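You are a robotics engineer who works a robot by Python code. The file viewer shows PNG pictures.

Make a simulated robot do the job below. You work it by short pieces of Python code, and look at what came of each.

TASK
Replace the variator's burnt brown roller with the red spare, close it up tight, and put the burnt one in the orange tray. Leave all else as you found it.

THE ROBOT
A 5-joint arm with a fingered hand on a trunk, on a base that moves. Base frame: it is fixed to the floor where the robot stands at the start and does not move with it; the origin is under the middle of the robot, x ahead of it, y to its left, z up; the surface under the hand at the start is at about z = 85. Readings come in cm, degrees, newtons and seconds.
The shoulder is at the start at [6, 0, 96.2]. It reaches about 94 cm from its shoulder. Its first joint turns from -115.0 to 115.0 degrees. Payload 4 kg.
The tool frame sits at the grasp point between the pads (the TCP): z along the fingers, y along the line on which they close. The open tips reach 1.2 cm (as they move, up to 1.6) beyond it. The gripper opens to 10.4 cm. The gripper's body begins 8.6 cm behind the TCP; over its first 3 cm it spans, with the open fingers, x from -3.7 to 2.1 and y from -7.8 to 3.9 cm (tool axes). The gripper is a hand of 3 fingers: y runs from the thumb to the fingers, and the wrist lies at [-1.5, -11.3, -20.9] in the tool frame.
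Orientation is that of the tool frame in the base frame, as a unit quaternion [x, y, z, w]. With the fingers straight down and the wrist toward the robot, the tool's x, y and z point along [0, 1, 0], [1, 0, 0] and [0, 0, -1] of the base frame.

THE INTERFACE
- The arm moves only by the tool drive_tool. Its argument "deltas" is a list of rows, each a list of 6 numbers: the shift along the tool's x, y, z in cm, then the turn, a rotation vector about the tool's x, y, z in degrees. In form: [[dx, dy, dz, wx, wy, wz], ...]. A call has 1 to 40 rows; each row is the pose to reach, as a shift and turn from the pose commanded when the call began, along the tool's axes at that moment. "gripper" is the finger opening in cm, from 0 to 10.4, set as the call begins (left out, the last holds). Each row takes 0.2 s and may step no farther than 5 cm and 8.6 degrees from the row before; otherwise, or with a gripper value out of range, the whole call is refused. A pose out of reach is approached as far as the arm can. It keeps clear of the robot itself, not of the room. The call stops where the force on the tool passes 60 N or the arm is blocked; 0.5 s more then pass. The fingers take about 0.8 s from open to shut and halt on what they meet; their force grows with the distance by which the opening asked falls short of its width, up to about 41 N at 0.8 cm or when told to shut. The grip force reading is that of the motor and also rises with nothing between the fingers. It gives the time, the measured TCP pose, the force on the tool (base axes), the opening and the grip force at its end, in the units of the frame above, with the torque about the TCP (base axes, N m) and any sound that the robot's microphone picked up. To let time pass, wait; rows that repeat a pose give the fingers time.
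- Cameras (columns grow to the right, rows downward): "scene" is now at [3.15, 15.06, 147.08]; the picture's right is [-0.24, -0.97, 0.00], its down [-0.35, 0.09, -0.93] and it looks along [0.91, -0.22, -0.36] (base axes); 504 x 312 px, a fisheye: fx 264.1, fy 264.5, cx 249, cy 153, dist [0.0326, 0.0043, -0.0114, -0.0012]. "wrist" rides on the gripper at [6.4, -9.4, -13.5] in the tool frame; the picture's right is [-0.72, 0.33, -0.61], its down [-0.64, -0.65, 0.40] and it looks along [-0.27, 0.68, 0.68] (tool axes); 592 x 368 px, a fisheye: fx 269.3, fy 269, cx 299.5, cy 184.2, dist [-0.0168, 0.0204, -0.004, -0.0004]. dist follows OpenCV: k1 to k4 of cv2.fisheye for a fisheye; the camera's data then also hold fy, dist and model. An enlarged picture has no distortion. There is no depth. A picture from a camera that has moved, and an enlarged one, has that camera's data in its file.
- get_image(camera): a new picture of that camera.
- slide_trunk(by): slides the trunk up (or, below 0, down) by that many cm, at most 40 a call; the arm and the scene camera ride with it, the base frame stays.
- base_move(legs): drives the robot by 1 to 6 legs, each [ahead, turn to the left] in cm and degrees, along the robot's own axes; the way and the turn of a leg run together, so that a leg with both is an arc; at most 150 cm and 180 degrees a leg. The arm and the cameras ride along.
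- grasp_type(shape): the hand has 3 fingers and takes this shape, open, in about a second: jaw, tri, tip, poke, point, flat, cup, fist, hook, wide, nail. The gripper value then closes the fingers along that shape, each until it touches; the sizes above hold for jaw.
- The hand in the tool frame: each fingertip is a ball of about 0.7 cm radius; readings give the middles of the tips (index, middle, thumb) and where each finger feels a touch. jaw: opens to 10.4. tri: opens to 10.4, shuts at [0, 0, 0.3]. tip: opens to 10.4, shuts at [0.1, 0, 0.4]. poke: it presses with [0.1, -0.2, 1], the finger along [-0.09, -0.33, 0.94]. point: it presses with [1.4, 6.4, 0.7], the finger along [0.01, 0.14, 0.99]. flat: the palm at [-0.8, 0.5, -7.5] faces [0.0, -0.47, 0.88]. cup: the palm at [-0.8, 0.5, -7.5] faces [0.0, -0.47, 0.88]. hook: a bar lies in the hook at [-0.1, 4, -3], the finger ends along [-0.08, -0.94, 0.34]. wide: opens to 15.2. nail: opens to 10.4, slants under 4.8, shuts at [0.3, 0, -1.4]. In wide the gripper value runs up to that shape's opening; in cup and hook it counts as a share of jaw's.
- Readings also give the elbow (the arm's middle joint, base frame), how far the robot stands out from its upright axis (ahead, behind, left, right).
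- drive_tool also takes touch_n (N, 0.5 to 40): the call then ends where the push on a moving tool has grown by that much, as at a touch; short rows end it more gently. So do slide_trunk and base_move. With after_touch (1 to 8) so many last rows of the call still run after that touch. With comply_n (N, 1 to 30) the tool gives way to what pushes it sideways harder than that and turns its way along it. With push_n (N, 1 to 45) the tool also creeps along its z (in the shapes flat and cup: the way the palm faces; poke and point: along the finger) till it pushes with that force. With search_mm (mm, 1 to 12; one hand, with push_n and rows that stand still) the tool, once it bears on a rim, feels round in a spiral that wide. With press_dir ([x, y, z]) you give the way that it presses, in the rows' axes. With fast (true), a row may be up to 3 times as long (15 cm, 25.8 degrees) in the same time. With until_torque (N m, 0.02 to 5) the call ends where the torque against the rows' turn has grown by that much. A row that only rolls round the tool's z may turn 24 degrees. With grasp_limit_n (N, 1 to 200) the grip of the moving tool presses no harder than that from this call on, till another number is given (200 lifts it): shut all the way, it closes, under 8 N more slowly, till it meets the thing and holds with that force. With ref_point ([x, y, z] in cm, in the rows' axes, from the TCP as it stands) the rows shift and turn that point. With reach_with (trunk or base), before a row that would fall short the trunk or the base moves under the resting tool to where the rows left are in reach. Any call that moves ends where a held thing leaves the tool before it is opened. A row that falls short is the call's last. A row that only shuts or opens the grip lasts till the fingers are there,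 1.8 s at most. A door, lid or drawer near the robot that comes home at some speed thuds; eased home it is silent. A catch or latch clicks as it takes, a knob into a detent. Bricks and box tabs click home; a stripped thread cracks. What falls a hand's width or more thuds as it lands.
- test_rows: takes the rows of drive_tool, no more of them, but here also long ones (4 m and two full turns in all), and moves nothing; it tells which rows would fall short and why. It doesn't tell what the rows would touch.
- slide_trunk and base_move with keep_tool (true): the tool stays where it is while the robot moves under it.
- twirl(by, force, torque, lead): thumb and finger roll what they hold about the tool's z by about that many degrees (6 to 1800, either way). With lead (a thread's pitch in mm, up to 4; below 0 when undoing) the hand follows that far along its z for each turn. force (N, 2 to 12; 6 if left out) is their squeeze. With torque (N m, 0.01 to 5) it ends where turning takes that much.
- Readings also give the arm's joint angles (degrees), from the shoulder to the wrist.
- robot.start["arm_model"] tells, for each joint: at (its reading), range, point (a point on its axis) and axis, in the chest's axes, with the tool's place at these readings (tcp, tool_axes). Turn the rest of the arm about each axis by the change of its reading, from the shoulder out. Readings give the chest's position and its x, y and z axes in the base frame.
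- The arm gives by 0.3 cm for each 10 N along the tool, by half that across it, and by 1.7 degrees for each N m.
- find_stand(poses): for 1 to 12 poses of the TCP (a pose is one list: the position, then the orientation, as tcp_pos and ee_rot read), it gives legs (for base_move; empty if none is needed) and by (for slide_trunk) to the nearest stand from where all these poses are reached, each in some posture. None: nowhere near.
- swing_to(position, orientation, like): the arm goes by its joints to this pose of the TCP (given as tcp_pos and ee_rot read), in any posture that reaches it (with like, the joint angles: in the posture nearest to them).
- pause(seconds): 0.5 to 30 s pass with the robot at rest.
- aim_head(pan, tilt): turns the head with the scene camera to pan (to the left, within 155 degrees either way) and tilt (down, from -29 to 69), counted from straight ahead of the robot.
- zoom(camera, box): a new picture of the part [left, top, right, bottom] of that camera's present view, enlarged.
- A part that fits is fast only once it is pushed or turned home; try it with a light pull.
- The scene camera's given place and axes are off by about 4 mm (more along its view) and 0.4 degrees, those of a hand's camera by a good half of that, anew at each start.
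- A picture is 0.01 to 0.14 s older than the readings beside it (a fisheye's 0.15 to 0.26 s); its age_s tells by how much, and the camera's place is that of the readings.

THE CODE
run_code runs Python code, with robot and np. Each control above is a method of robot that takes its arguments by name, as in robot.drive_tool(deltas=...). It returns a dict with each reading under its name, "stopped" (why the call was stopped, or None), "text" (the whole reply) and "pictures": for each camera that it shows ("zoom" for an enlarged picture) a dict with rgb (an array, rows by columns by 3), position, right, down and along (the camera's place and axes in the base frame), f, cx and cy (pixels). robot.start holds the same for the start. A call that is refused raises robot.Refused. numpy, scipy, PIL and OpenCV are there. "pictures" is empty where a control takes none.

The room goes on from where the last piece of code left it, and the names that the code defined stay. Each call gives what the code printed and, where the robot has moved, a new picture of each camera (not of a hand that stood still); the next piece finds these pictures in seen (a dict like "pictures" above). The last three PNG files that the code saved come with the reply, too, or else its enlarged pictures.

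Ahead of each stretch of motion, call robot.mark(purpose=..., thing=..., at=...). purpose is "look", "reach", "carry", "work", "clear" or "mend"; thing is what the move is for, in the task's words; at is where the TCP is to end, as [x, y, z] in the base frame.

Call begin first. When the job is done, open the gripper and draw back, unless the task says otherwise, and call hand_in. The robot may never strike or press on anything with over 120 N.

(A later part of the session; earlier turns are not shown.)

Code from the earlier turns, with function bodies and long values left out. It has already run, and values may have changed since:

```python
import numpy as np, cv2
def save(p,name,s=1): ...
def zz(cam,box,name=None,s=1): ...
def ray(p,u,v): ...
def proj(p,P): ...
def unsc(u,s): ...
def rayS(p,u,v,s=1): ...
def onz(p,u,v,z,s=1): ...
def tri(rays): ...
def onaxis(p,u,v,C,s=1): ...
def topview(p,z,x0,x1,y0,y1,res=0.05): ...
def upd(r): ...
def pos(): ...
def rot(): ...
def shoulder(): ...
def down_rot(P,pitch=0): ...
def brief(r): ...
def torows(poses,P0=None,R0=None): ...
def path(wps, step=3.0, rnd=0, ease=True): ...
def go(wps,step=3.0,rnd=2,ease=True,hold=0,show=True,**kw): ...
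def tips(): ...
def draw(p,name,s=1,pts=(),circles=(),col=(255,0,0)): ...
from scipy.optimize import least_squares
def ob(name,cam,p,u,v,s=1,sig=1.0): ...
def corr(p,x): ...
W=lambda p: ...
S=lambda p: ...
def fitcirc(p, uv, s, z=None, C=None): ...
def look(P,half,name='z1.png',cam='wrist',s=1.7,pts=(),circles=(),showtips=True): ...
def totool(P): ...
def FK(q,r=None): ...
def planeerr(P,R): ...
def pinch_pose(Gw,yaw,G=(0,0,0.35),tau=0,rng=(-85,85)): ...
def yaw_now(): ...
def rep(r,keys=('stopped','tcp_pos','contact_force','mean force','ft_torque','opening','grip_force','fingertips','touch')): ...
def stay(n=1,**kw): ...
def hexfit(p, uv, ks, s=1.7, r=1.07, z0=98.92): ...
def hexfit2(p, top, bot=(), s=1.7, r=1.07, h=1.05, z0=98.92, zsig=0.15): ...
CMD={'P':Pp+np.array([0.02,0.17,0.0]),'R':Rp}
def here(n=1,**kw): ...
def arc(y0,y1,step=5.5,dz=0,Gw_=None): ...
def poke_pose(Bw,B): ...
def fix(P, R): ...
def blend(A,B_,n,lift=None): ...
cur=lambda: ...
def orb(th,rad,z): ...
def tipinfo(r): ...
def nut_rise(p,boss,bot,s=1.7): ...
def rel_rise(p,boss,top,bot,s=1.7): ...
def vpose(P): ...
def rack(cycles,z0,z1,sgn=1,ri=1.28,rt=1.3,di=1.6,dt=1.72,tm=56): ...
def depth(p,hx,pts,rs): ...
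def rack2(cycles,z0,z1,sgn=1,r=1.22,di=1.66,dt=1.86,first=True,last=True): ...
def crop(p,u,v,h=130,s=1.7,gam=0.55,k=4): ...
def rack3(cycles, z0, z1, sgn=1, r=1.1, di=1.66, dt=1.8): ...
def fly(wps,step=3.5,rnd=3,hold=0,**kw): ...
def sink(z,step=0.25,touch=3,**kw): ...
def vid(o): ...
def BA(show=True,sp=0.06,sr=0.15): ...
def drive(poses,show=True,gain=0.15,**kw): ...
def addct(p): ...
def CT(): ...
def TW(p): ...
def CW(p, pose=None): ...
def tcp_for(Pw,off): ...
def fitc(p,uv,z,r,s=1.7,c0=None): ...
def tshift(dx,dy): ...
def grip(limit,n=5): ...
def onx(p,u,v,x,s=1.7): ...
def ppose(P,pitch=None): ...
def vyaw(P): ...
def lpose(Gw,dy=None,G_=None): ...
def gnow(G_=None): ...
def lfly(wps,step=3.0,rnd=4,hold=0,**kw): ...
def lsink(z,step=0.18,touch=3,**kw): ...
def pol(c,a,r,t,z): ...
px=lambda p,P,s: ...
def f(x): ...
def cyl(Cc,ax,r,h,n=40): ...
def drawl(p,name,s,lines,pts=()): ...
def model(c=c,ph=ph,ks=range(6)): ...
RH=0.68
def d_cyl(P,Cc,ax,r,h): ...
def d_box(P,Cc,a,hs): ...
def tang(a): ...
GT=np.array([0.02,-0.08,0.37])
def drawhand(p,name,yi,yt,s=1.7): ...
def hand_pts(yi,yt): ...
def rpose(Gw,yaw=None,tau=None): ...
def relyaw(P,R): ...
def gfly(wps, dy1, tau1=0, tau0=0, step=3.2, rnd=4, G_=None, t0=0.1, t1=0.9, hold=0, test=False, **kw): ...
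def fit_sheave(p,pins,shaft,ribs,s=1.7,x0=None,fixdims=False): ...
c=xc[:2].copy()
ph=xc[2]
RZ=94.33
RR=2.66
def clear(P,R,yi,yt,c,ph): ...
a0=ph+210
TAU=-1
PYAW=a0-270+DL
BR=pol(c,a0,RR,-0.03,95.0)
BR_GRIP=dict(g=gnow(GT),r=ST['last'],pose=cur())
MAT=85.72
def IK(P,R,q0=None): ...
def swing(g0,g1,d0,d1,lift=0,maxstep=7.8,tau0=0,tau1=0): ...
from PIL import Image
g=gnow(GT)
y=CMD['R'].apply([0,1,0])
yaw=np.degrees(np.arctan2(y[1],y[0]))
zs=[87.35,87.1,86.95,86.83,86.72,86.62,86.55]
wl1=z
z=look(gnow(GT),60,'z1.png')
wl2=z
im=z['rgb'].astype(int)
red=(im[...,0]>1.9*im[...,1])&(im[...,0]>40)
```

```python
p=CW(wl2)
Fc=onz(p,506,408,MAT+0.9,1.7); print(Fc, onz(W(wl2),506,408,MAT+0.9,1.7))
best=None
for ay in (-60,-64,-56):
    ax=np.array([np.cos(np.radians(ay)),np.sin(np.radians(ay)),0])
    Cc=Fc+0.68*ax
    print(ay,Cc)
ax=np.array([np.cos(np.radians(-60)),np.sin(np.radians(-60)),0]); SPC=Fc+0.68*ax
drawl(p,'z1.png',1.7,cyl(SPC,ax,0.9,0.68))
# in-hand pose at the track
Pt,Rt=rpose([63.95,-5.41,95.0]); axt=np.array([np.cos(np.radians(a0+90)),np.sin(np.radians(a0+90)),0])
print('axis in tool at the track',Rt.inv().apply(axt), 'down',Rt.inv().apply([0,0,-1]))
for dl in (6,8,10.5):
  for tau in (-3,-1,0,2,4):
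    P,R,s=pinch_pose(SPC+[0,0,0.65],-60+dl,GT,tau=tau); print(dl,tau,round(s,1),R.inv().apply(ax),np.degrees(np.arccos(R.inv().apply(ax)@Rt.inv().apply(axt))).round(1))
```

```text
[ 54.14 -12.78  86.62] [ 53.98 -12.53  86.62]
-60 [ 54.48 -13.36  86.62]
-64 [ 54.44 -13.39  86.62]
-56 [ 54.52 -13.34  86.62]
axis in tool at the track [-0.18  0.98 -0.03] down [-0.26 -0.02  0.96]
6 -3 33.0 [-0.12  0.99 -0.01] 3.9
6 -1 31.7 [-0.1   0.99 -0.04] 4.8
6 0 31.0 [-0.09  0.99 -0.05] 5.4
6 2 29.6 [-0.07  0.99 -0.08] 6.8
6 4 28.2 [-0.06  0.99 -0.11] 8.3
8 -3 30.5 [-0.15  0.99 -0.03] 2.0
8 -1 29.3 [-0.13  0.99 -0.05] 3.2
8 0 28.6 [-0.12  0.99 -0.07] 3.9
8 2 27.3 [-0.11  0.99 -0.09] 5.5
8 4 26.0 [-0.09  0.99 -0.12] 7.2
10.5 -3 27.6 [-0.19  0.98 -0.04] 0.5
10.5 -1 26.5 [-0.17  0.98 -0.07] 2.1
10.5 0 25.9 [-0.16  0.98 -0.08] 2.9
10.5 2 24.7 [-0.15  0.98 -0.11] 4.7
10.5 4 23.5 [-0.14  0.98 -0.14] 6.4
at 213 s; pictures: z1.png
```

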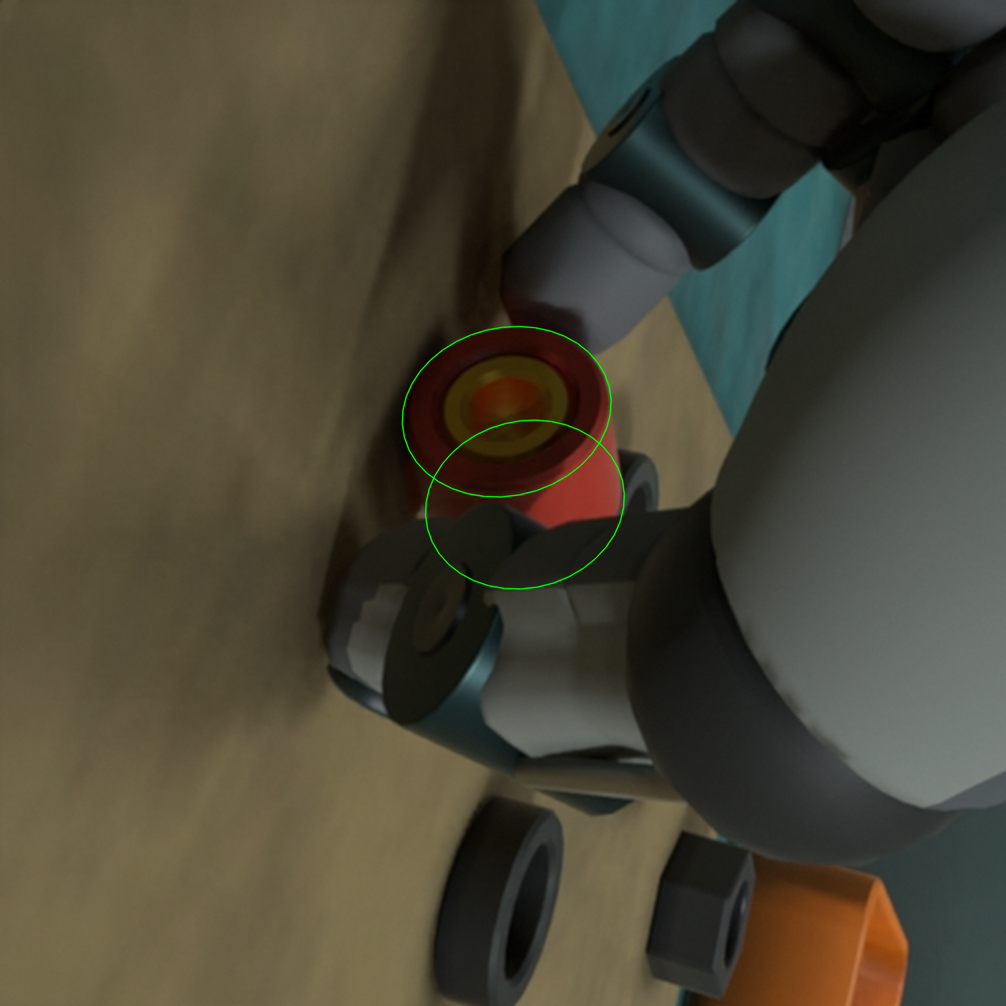

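```python
g0=gnow(GT); g1=np.array([54.45,-13.33,88.3]); YG=-49.5
y=CMD['R'].apply([0,1,0]); d0=np.degrees(np.arctan2(y[1],y[0]))-vyaw(g0)
ga=g0+[0,0,1.3]
ps=[rpose(g0+[0,0,0.35],vyaw(g0)+d0,0),rpose(g0+[0,0,0.85],vyaw(g0)+d0,0)]+swing(ga,g1,d0,YG-vyaw(g1),lift=0.5,tau1=-3)
ps+=[ps[-1]]*2
print(len(ps),robot.test_rows(deltas=torows(ps,CMD['P'],CMD['R']))['text'])
robot.mark(purpose='reach',thing='red spare roller',at=[float(v) for v in rpose([54.45,-13.33,87.3],YG,-3)[0]])
r=drive(ps,gripper=2.5)
z=look(SPC,60,'z1.png'); wl3=z
drawl(CW(z),'z2.png',1.7,cyl(SPC,ax,0.9,0.68),tips())
```

```text
22 every row is in reach
fingertips at the last pose, as now bent (base frame): [[55.7, -14.8, 88.4], [51.6, -15.1, 92.8], [53.3, -12.0, 88.3]]
   err [ 0.11  0.03 -0.03] [ 0.05 -0.05  0.01]
t 217.7 yaw -49.5 {'tcp_pos': [54.46, -13.47, 88.59], 'contact_force': [-0.4, 0.3, 0.1], 'mean force': [-0.11, 0.11, 0.2], 'ft_torque': [-0.01, 0.0, 0.03], 'opening': 2.34, 'grip_force': 0.0, 'fingertips': [[0.02, 2.03, 0.4], [-0.97, -0.44, -4.72], [0.04, -1.96, 0.3]]} []
at 218 s; pictures: scene, wrist, z1.png, z2.png
```

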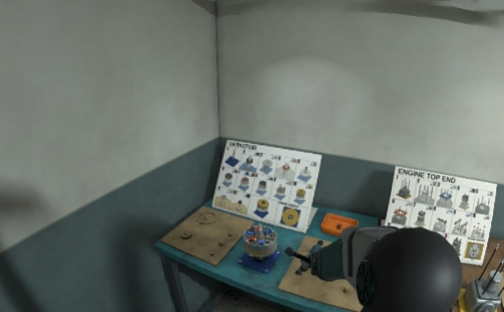

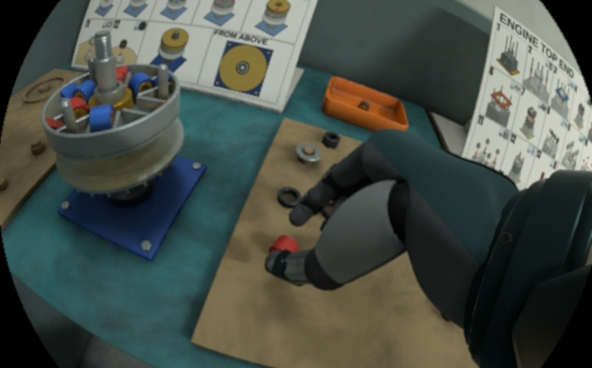

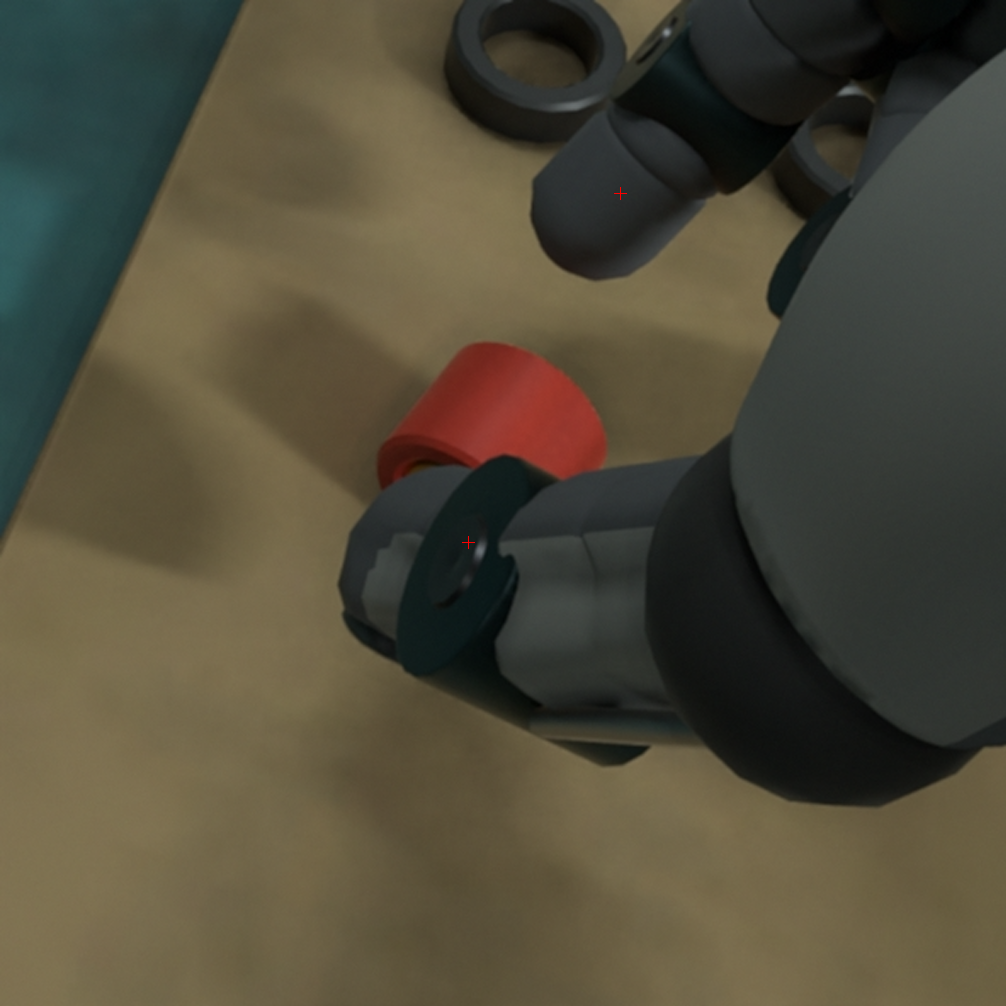

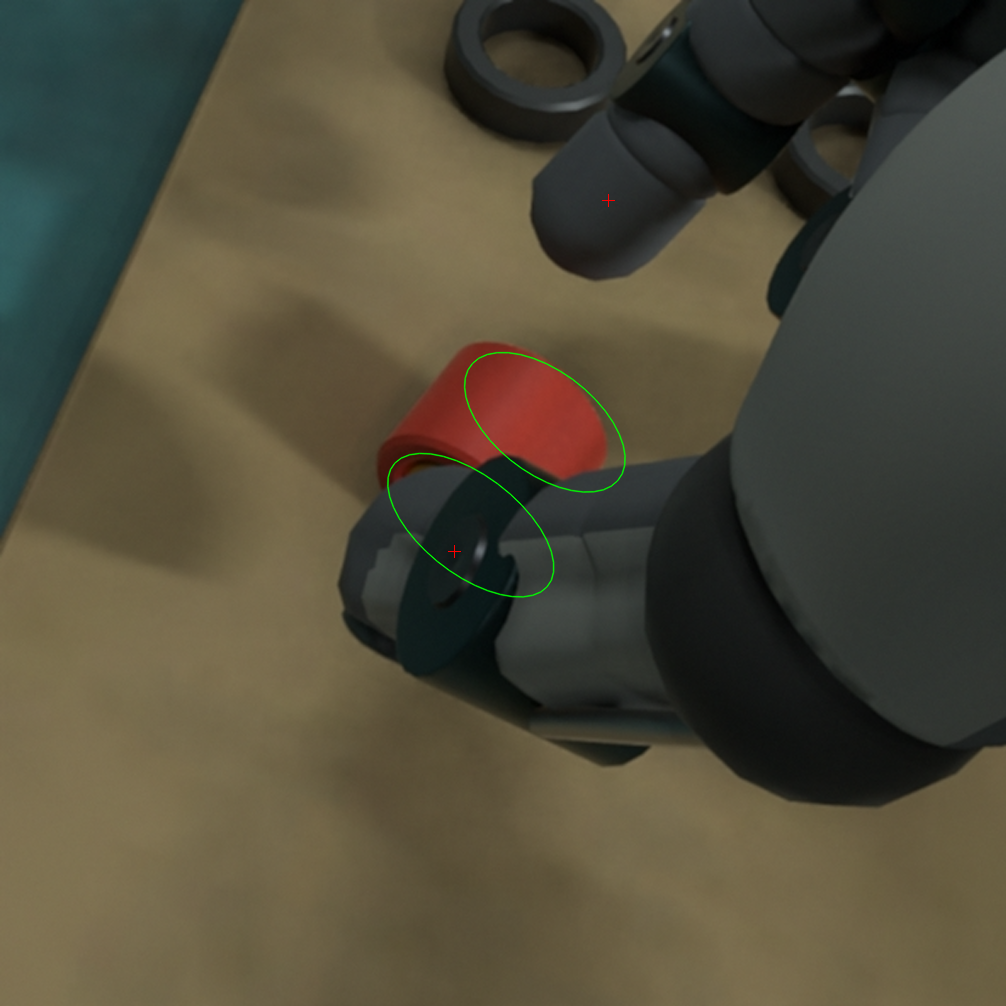

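```python
z=look(SPC,40,None); wl3b=z
def redmask(z):
    im=cv2.GaussianBlur(z['rgb'],(0,0),1).astype(float); return (im[...,0]>1.75*im[...,1])&(im[...,0]>45)
m=redmask(z).astype(np.uint8)
cs=max(cv2.findContours(m,cv2.RETR_EXTERNAL,cv2.CHAIN_APPROX_NONE)[0],key=len)[:,0,:].astype(float)
hull=cv2.convexHull(cs.astype(np.float32))
d=np.array([cv2.pointPolygonTest(hull,(float(u),float(v)),True) for u,v in cs])
edge=cs[(d<1.5)]
# drop parts next to the thumb
im=z['rgb'].astype(float); cen=cs.mean(0)
keep=[]
for u,v in edge:
    o=np.array([u,v])+(np.array([u,v])-cen)/np.linalg.norm(np.array([u,v])-cen)*7
    px_=im[int(o[1]),int(o[0])]; keep.append(px_[0]>1.25*px_[2])
edge=edge[np.array(keep)]
def cylres(p,Cc,axv,r_,h_,pts):
    Q=np.concatenate(cyl(Cc,axv,r_,h_,90)); uv=proj(p,Q).astype(np.float32); H=cv2.convexHull(uv)
    return np.array([cv2.pointPolygonTest(H,(float(u),float(v)),True) for u,v in pts])
for nm,p in (('CW',CW(z)),('W',W(z))):
    f=lambda x: cylres(p,[x[0],x[1],MAT+x[3]],[np.cos(np.radians(x[2])),np.sin(np.radians(x[2])),0],x[3],x[4],edge)
    o=least_squares(f,[54.5,-13.3,-60,0.88,0.68],diff_step=1e-4,x_scale=[1,1,50,1,1],loss='soft_l1'); print(nm,o.x,np.abs(o.fun).mean())
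    if nm=='CW': xs=o.x
p=CW(z); axv=np.array([np.cos(np.radians(xs[2])),np.sin(np.radians(xs[2])),0])
drawl(p,'z1.png',1.7,cyl([xs[0],xs[1],MAT+xs[3]],axv,xs[3],xs[4]))
print(gnow(GT))
```

```text
CW [ 54.68 -13.32 -60.86   0.88   0.64] 0.45877957997262037
W [ 54.66 -13.17 -60.88   0.88   0.64] 0.4593419739111235
[ 54.47 -13.33  88.3 ]
at 218 s; pictures: z1.png
```

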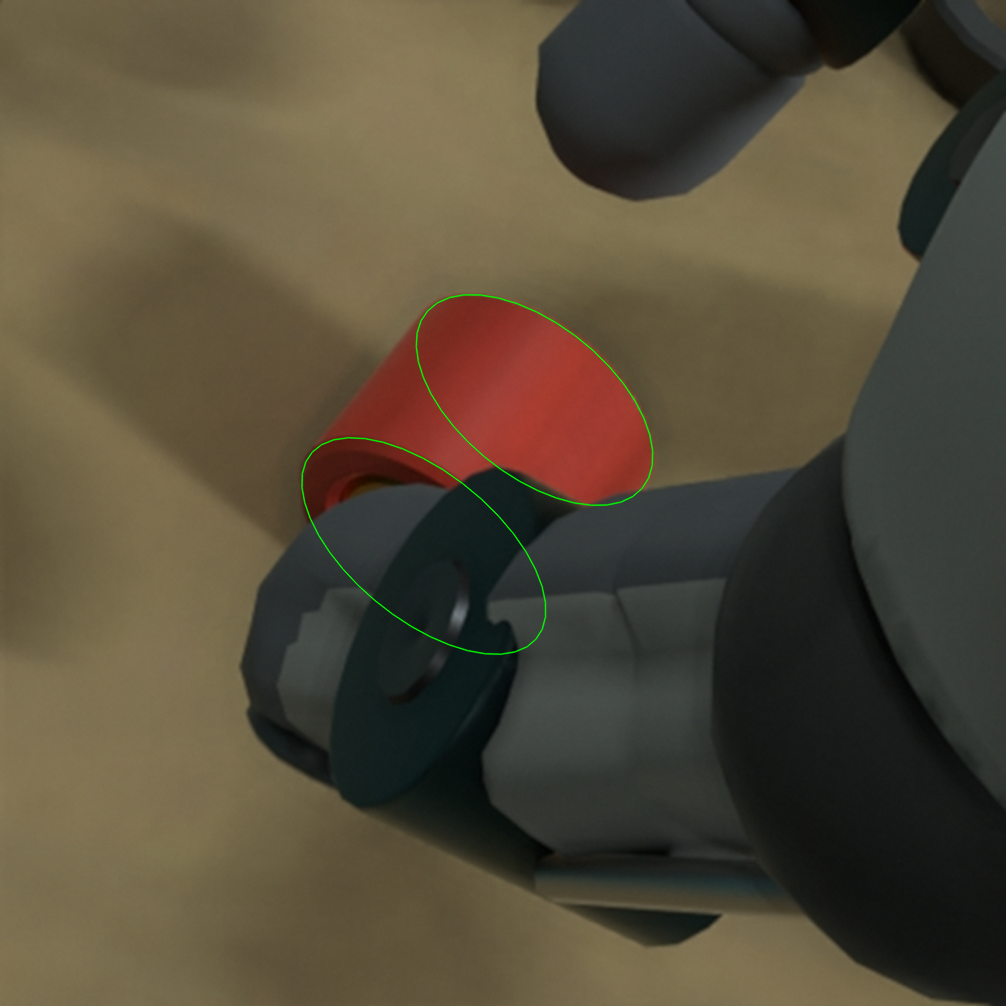

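```python
SPC=np.array([54.67,-13.29,86.6]); YG=-50.4
dn=Rt.inv().apply([0,0,-1.]); R_=rpose(SPC+[0,0,0.65],YG,-3)[1]
gg=SPC-R_.apply(dn)*0.62; print(gg)
g0=gnow(GT)
ps=[rpose(g0+(gg-g0)*np.array([a_,a_,b_]),YG,-3) for a_,b_ in ((0.6,0.2),(1,0.55),(1,0.85),(1,1))]
robot.mark(purpose='reach',thing='red spare roller',at=[float(v) for v in ps[-1][0]])
r=drive(ps,touch_n=3)
if not r['stopped']:
    r=grip(5)
SP_GRIP={'g':gnow(GT),'pose':cur()}
z=look(SPC,45,'z1.png'); wl4=z
```

```text
[ 54.54 -13.37  87.2 ]
   err [-0.06  0.01 -0.04] [ 0.12 -0.09  0.2 ]
t 219.0 yaw -50.5 {'tcp_pos': [54.37, -13.53, 87.48], 'contact_force': [-0.8, 0.5, 0.2], 'ft_torque': [0.01, 0.0, 0.02], 'opening': 2.34, 'grip_force': 0.0, 'fingertips': [[0.02, 2.03, 0.4], [-0.97, -0.44, -4.72], [0.04, -1.96, 0.3]]} []
   err [-0.08 -0.    0.01] [-0.04  0.11 -0.02]
t 220.9 yaw -50.4 {'tcp_pos': [54.35, -13.54, 87.53], 'contact_force': [-0.3, 0.5, -0.5], 'mean force': [0.13, -0.11, 0.27], 'ft_torque': [0.0, 0.0, -0.02], 'opening': 0.84, 'grip_force': 4.6, 'fingertips': [[-0.01, 1.16, 0.44], [-0.88, -0.31, -5.56], [-0.02, -1.28, 0.33]], 'touch': [[0.02, 0.68, 0.36], None, [-0.14, -0.7, 0.34]]} []
at 221 s; pictures: scene, wrist, z1.png
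```

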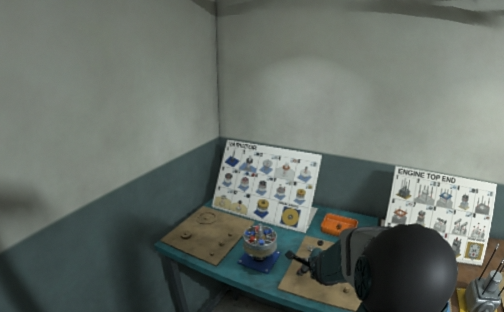

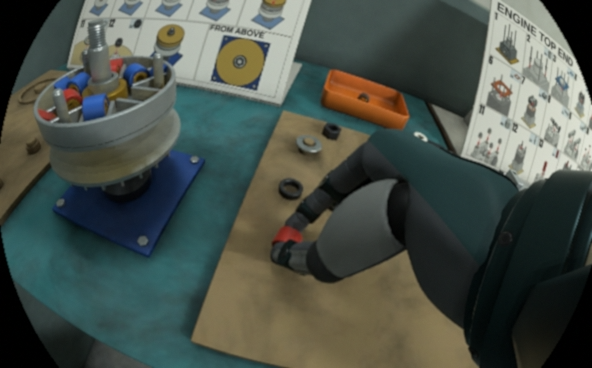

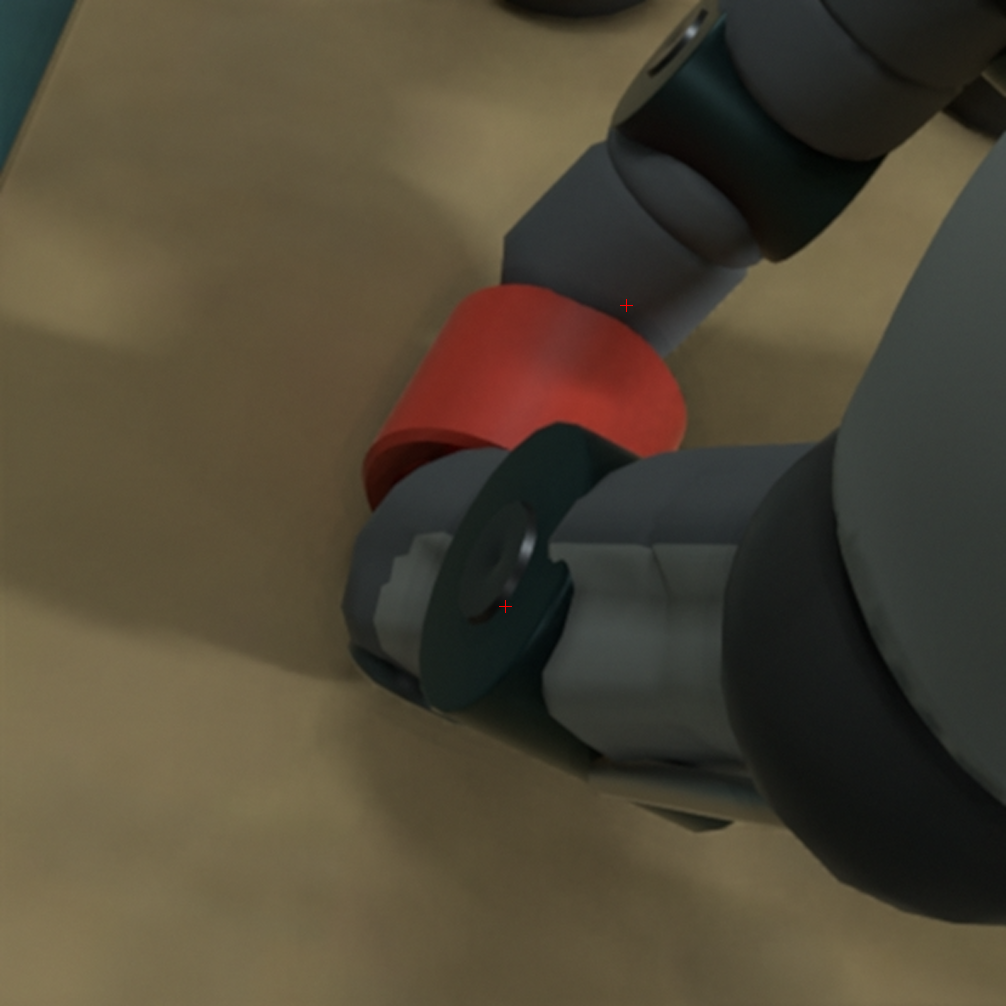

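```python
def rededge(z):
    m=redmask(z).astype(np.uint8)
    cs=max(cv2.findContours(m,cv2.RETR_EXTERNAL,cv2.CHAIN_APPROX_NONE)[0],key=len)[:,0,:].astype(float)
    return cs
z=wl4; p=TW(z)
man=np.array([(366,478),(365,460),(375,440),(400,402),(430,355),(462,308),(480,291),(505,284),(540,288),(580,303),(620,323),(660,354),(680,385),(687,412),(683,438),(372,503)],float)
pts=(man+0.5)/1.7-0.5
def fit_inhand(p,pts,x0=(0,-0.05,0.95,0,0),r_=0.88,h_=0.64):
    def mk(x):
        a=np.array([x[3],1,x[4]]); return x[:3],a/np.linalg.norm(a)
    f=lambda x: np.r_[cylres(p,*mk(x),r_,h_,pts),(x[1]+0.03)*20]
    o=least_squares(f,x0,diff_step=None,jac=lambda x:np.array([(f(x+e*0.01)-f(x-e*0.01))/0.02 for e in np.eye(5)]).T)
    print(o.x,np.abs(o.fun).max().round(1)); return mk(o.x)
IC,IA=fit_inhand(p,pts)
drawl(p,'z1.png',1.7,cyl(IC,IA,0.88,0.64))
print('world',cur()[0]+cur()[1].apply(IC),cur()[1].apply(IA))
```

```text
[-0.09 -0.    0.88 -0.09 -0.03] 1.5
world [ 54.71 -13.35  86.71] [ 0.56 -0.82  0.04]
at 221 s; pictures: z1.png
```

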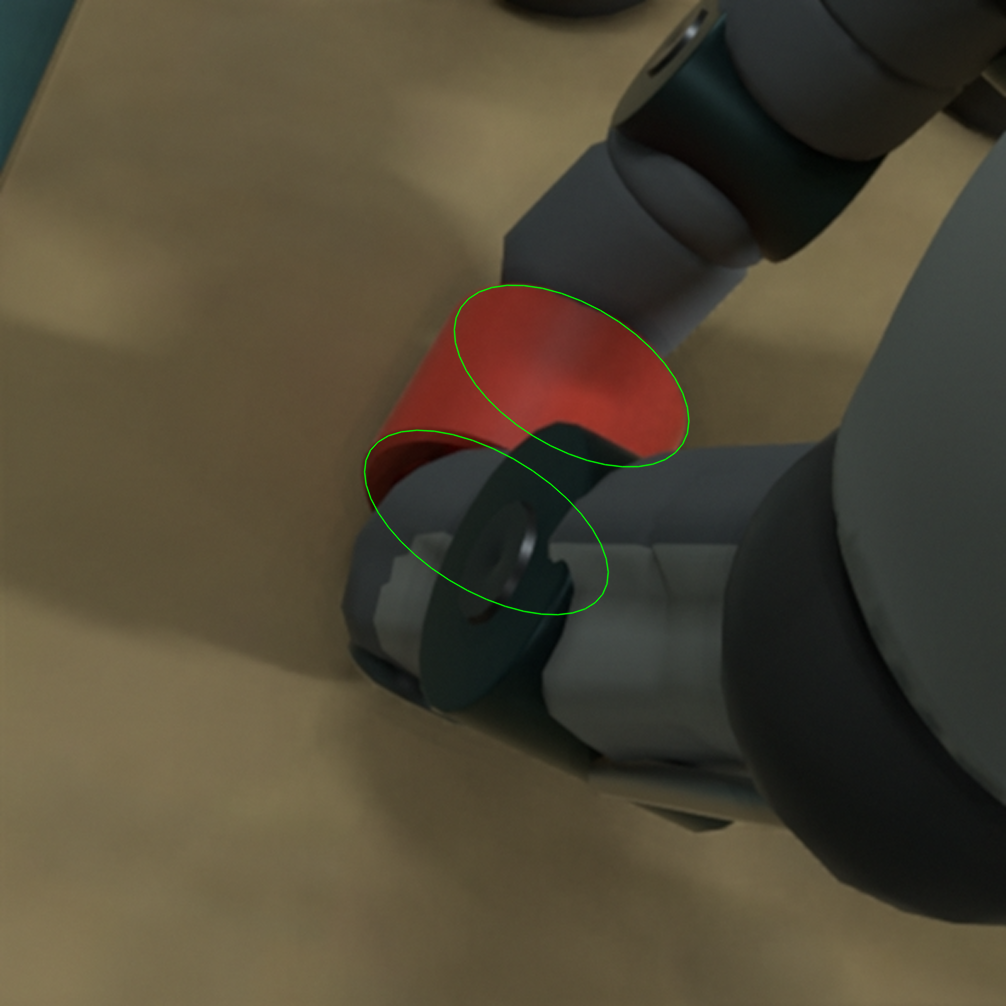

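```python
for yw in (-27,-28.5,-30,-32):
    P,R=rpose([63.95,-5.41,95.15],yw,-1); a_=R.apply(IA)
    print(yw,np.degrees(np.arctan2(a_[1],a_[0])).round(1),a_[2].round(3),P+R.apply(IC),clear(P,R,1.16,1.28,c,ph))
print(pol(c,a0,RR,0,RZ),a0+90-360)
YP=-29
gh=np.array([63.93,-5.45,97.5]); g0=gnow(GT)
robot.mark(purpose='carry',thing='red spare roller',at=[float(v) for v in rpose([63.95,-5.41,95.1],YP,-1)[0]])
r=gfly([g0+[0.3,0.3,6],[58.5,-10.6,99.2],[63.3,-6.1,99.0],gh],YP-vyaw(gh),tau1=-1,step=2.6,rnd=3,t0=0.12,t1=0.8,hold=2)
z=look(pol(c,a0,2.0,0,95.5),75,'z1.png'); wl5=z
p=CW(z); P,R=cur()
drawl(p,'z2.png',1.7,model(c,ph)+cyl(P+R.apply(IC),R.apply(IA),0.88,0.64),[pol(c,ph+120*k,3.98,0,96.37) for k in range(3)]+[np.r_[c,99.17]])
```

```text
-27 -32.2 0.028 [64.04 -5.42 94.64] {'idx-pin': -0.11, 'idx-nbF': 0.07, 'idx-ribF': 0.07, 'idx-brown': -0.16, 'thumb-ribN': 0.09, 'thumb-brown': -0.22}
-28.5 -33.7 0.026 [64.04 -5.41 94.64] {'idx-pin': -0.19, 'idx-nbF': 0.11, 'idx-ribF': 0.08, 'idx-brown': -0.16, 'thumb-ribN': 0.09, 'thumb-brown': -0.22}
-30 -35.2 0.024 [64.05 -5.41 94.64] {'idx-pin': -0.27, 'idx-nbF': 0.15, 'idx-ribF': 0.08, 'idx-brown': -0.16, 'thumb-ribN': 0.09, 'thumb-brown': -0.21}
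-32 -37.3 0.021 [64.06 -5.4  94.64] {'idx-pin': -0.37, 'idx-nbF': 0.19, 'idx-ribF': 0.08, 'idx-brown': -0.15, 'thumb-ribN': 0.09, 'thumb-brown': -0.21}
[63.97 -5.43 94.33] -37.455450337872264
   err [-0.01 -0.12 -0.11] [ 0.02 -0.11  0.14]
t 224.0 yaw -29.1 {'tcp_pos': [63.92, -5.72, 97.74], 'contact_force': [-0.4, 0.3, 0.9], 'mean force': [-0.06, 0.03, -0.27], 'ft_torque': [-0.02, -0.01, 0.04], 'opening': 0.85, 'grip_force': 5.5, 'fingertips': [[-0.01, 1.16, 0.44], [-0.94, -0.31, -5.67], [0.16, -1.32, 0.34]], 'touch': [[0.08, 0.65, 0.38], None, [-0.01, -0.81, 0.29]]} []
at 224 s; pictures: scene, wrist, z1.png, z2.png
```

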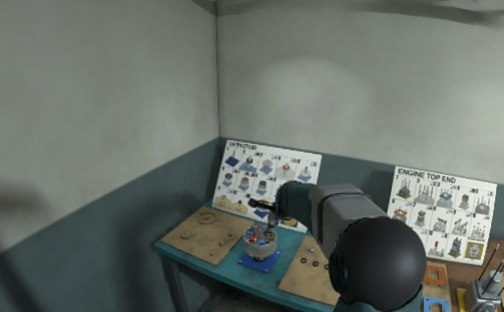

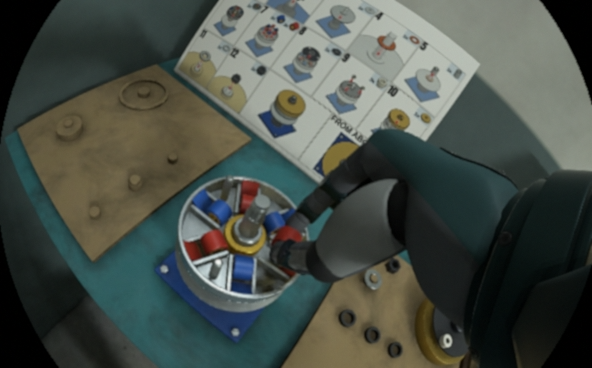

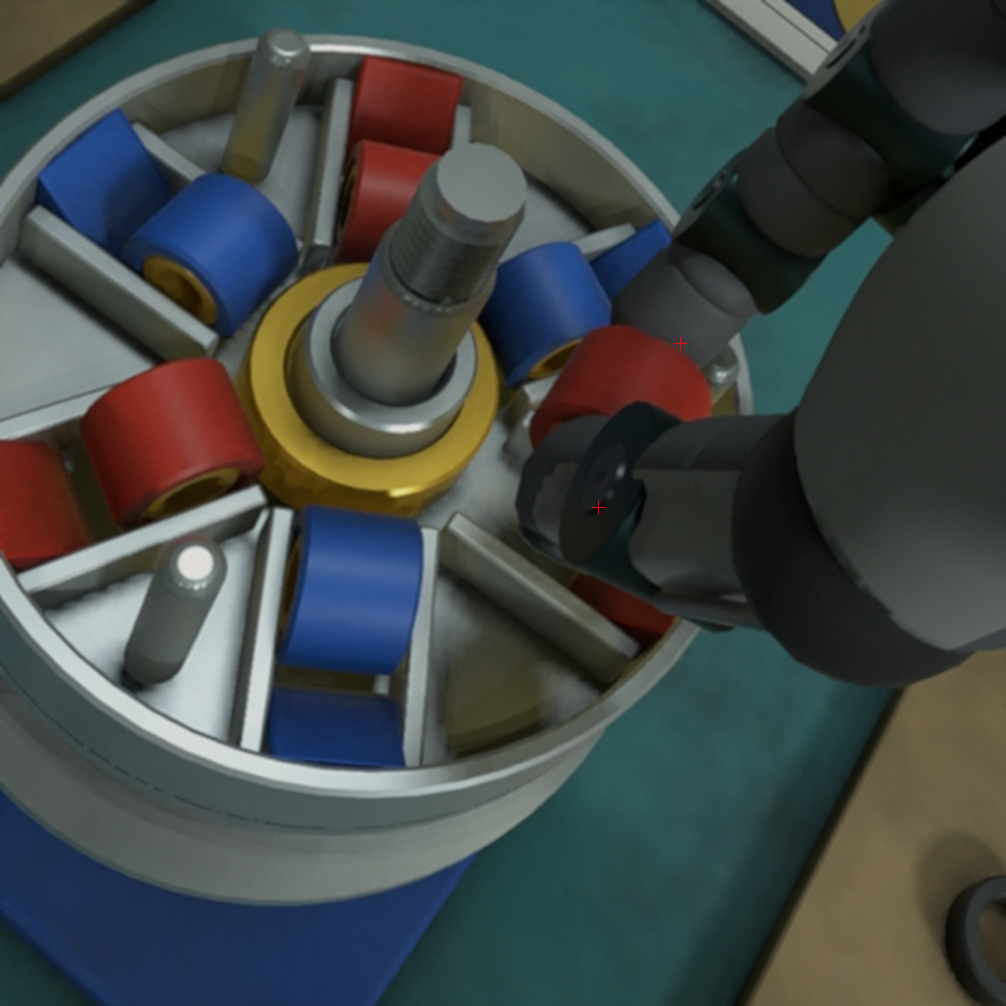

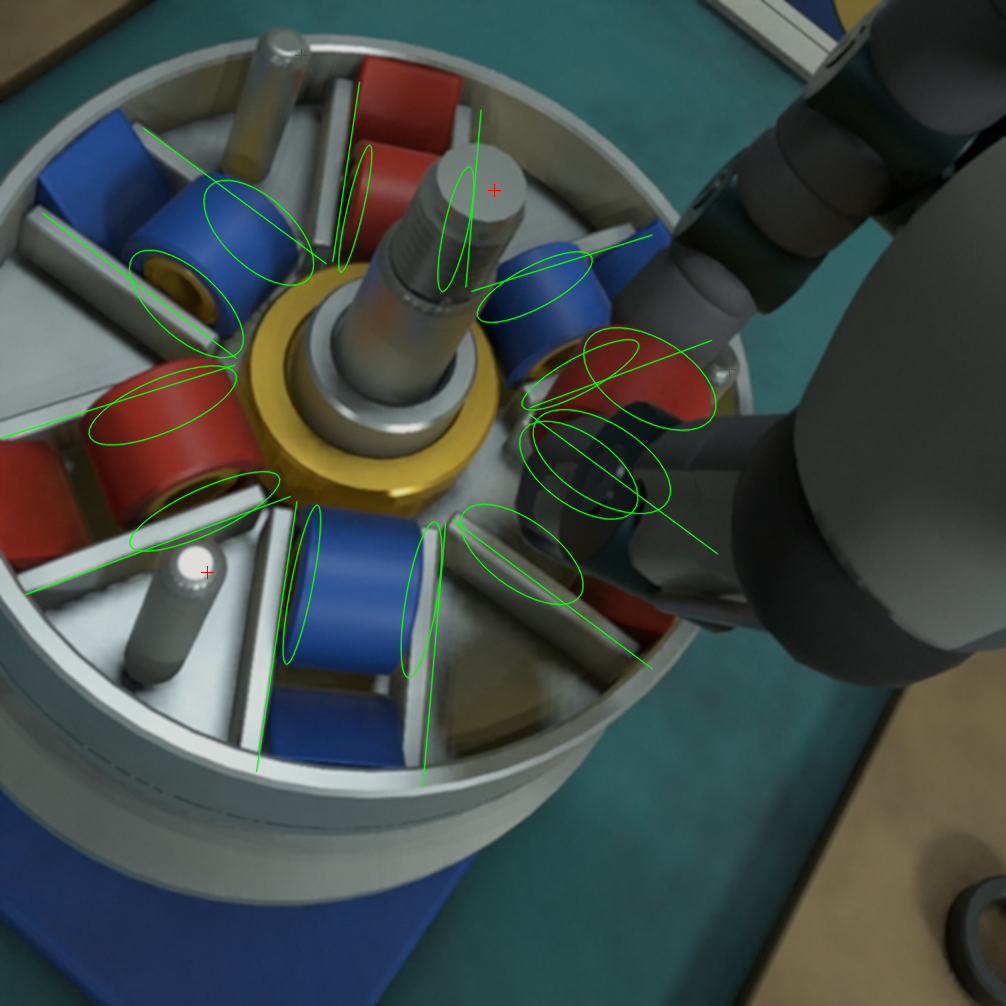

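```python
p=CW(wl5)
def fit_pins(p,pins,shaft,s=1.7):
    f=lambda x: np.r_[np.concatenate([px(p,pol(x[:2],x[2]+120*k,3.98,0,96.37+x[3]),s)-uv for k,uv in pins]),px(p,np.r_[x[:2],99.17+x[3]],s)-shaft]
    o=least_squares(f,[65.6,-3.3,22,0]); print(o.x,o.fun.round(1)); return o.x
xp=fit_pins(p,[(0,(287,45)),(1,(196,563)),(2,(722,370))],(482,183))
z=look(gnow(GT),35,'z1.png',showtips=False); wl5b=z
drawl(TW(z),'z2.png',1.7,cyl(IC,IA,0.88,0.64))
drawl(p,'z3.png',1.7,[[Q+[0,0,xp[3]] for Q in L] for L in model(xp[:2],xp[2])])
```

```text
[65.61 -3.16 22.41  0.09] [ 4.4  2.8 -3.2  2.7 -1.1 -5.4  0.7 -0.6]
at 224 s; pictures: z1.png, z2.png, z3.png
```

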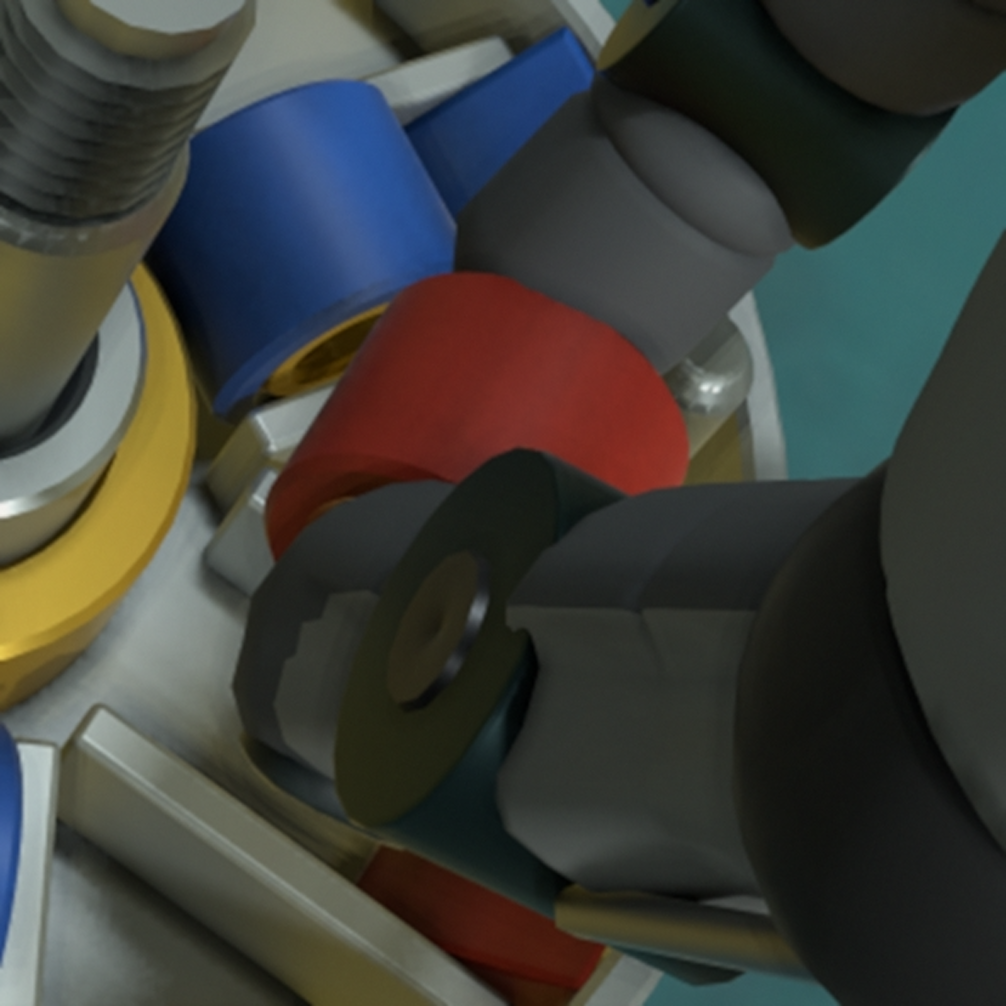

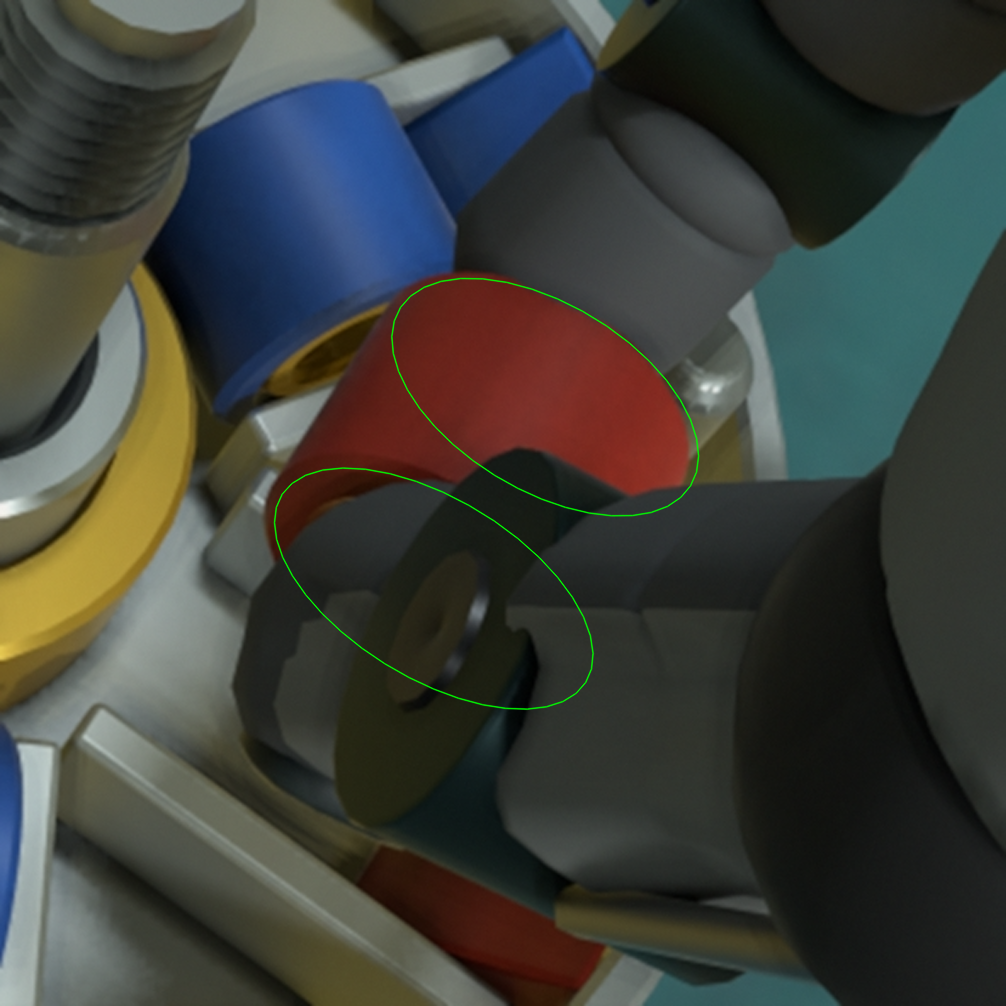

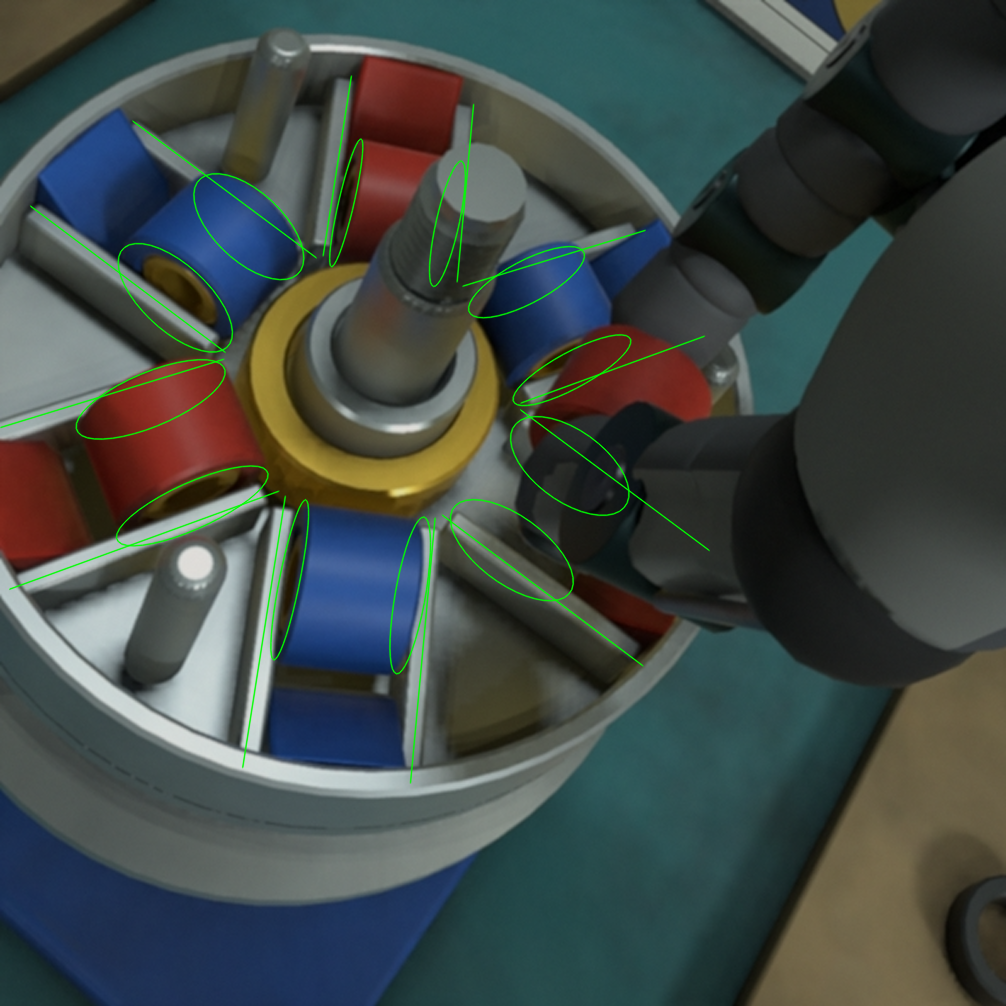

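```python
IC=np.array([-0.035,0.0,0.88]); YP=-28
c2=np.array([65.6,-3.19]); tgt=pol(c2,22.4+210,2.75,0,94.33)
P,R=rpose([63.95,-5.41,95.0],YP,-1); off=P+R.apply(IC)-np.array([63.95,-5.41,95.0]); gt=tgt-off; print(gt,off,gnow(GT))
zs=[97.1,96.65,96.2,95.9,95.65,95.45,95.3,95.17,95.05,94.95]
r=drive([rpose([gt[0],gt[1],z_],YP,-1) for z_ in zs],touch_n=2.5)
print(gnow(GT))
z=look(pol(c,a0,2.3,0,94.5),50,'z1.png',showtips=False); wl6=z
z=look(pol(c,a0,2.3,0,94.5),14,'z2.png',cam='scene',s=2,showtips=False)
```

```text
[63.8  -5.41 94.83] [ 0.12  0.04 -0.5 ] [63.93 -5.47 97.48]
   cmd [63.81 -5.55 96.09]
t 226.0 yaw -28.2 {'stopped': "stopped in row 7: the force on the tool changed by as much as was asked; the commanded pose now lies on the row's line, as far along as the tool got", 'tcp_pos': [63.79, -5.46, 96.09], 'contact_force': [0.5, 0.4, 1.5], 'ft_torque': [0.0, -0.01, 0.01], 'opening': 0.88, 'grip_force': 5.1, 'fingertips': [[-0.01, 1.16, 0.44], [-0.94, -0.31, -5.67], [0.1, -1.14, 0.22]], 'touch': [[0.07, 0.85, 0.39], None, [-0.03, -0.67, 0.37]]} []
[63.8  -5.41 95.74]
at 226 s; pictures: scene, wrist, z1.png, z2.png
```

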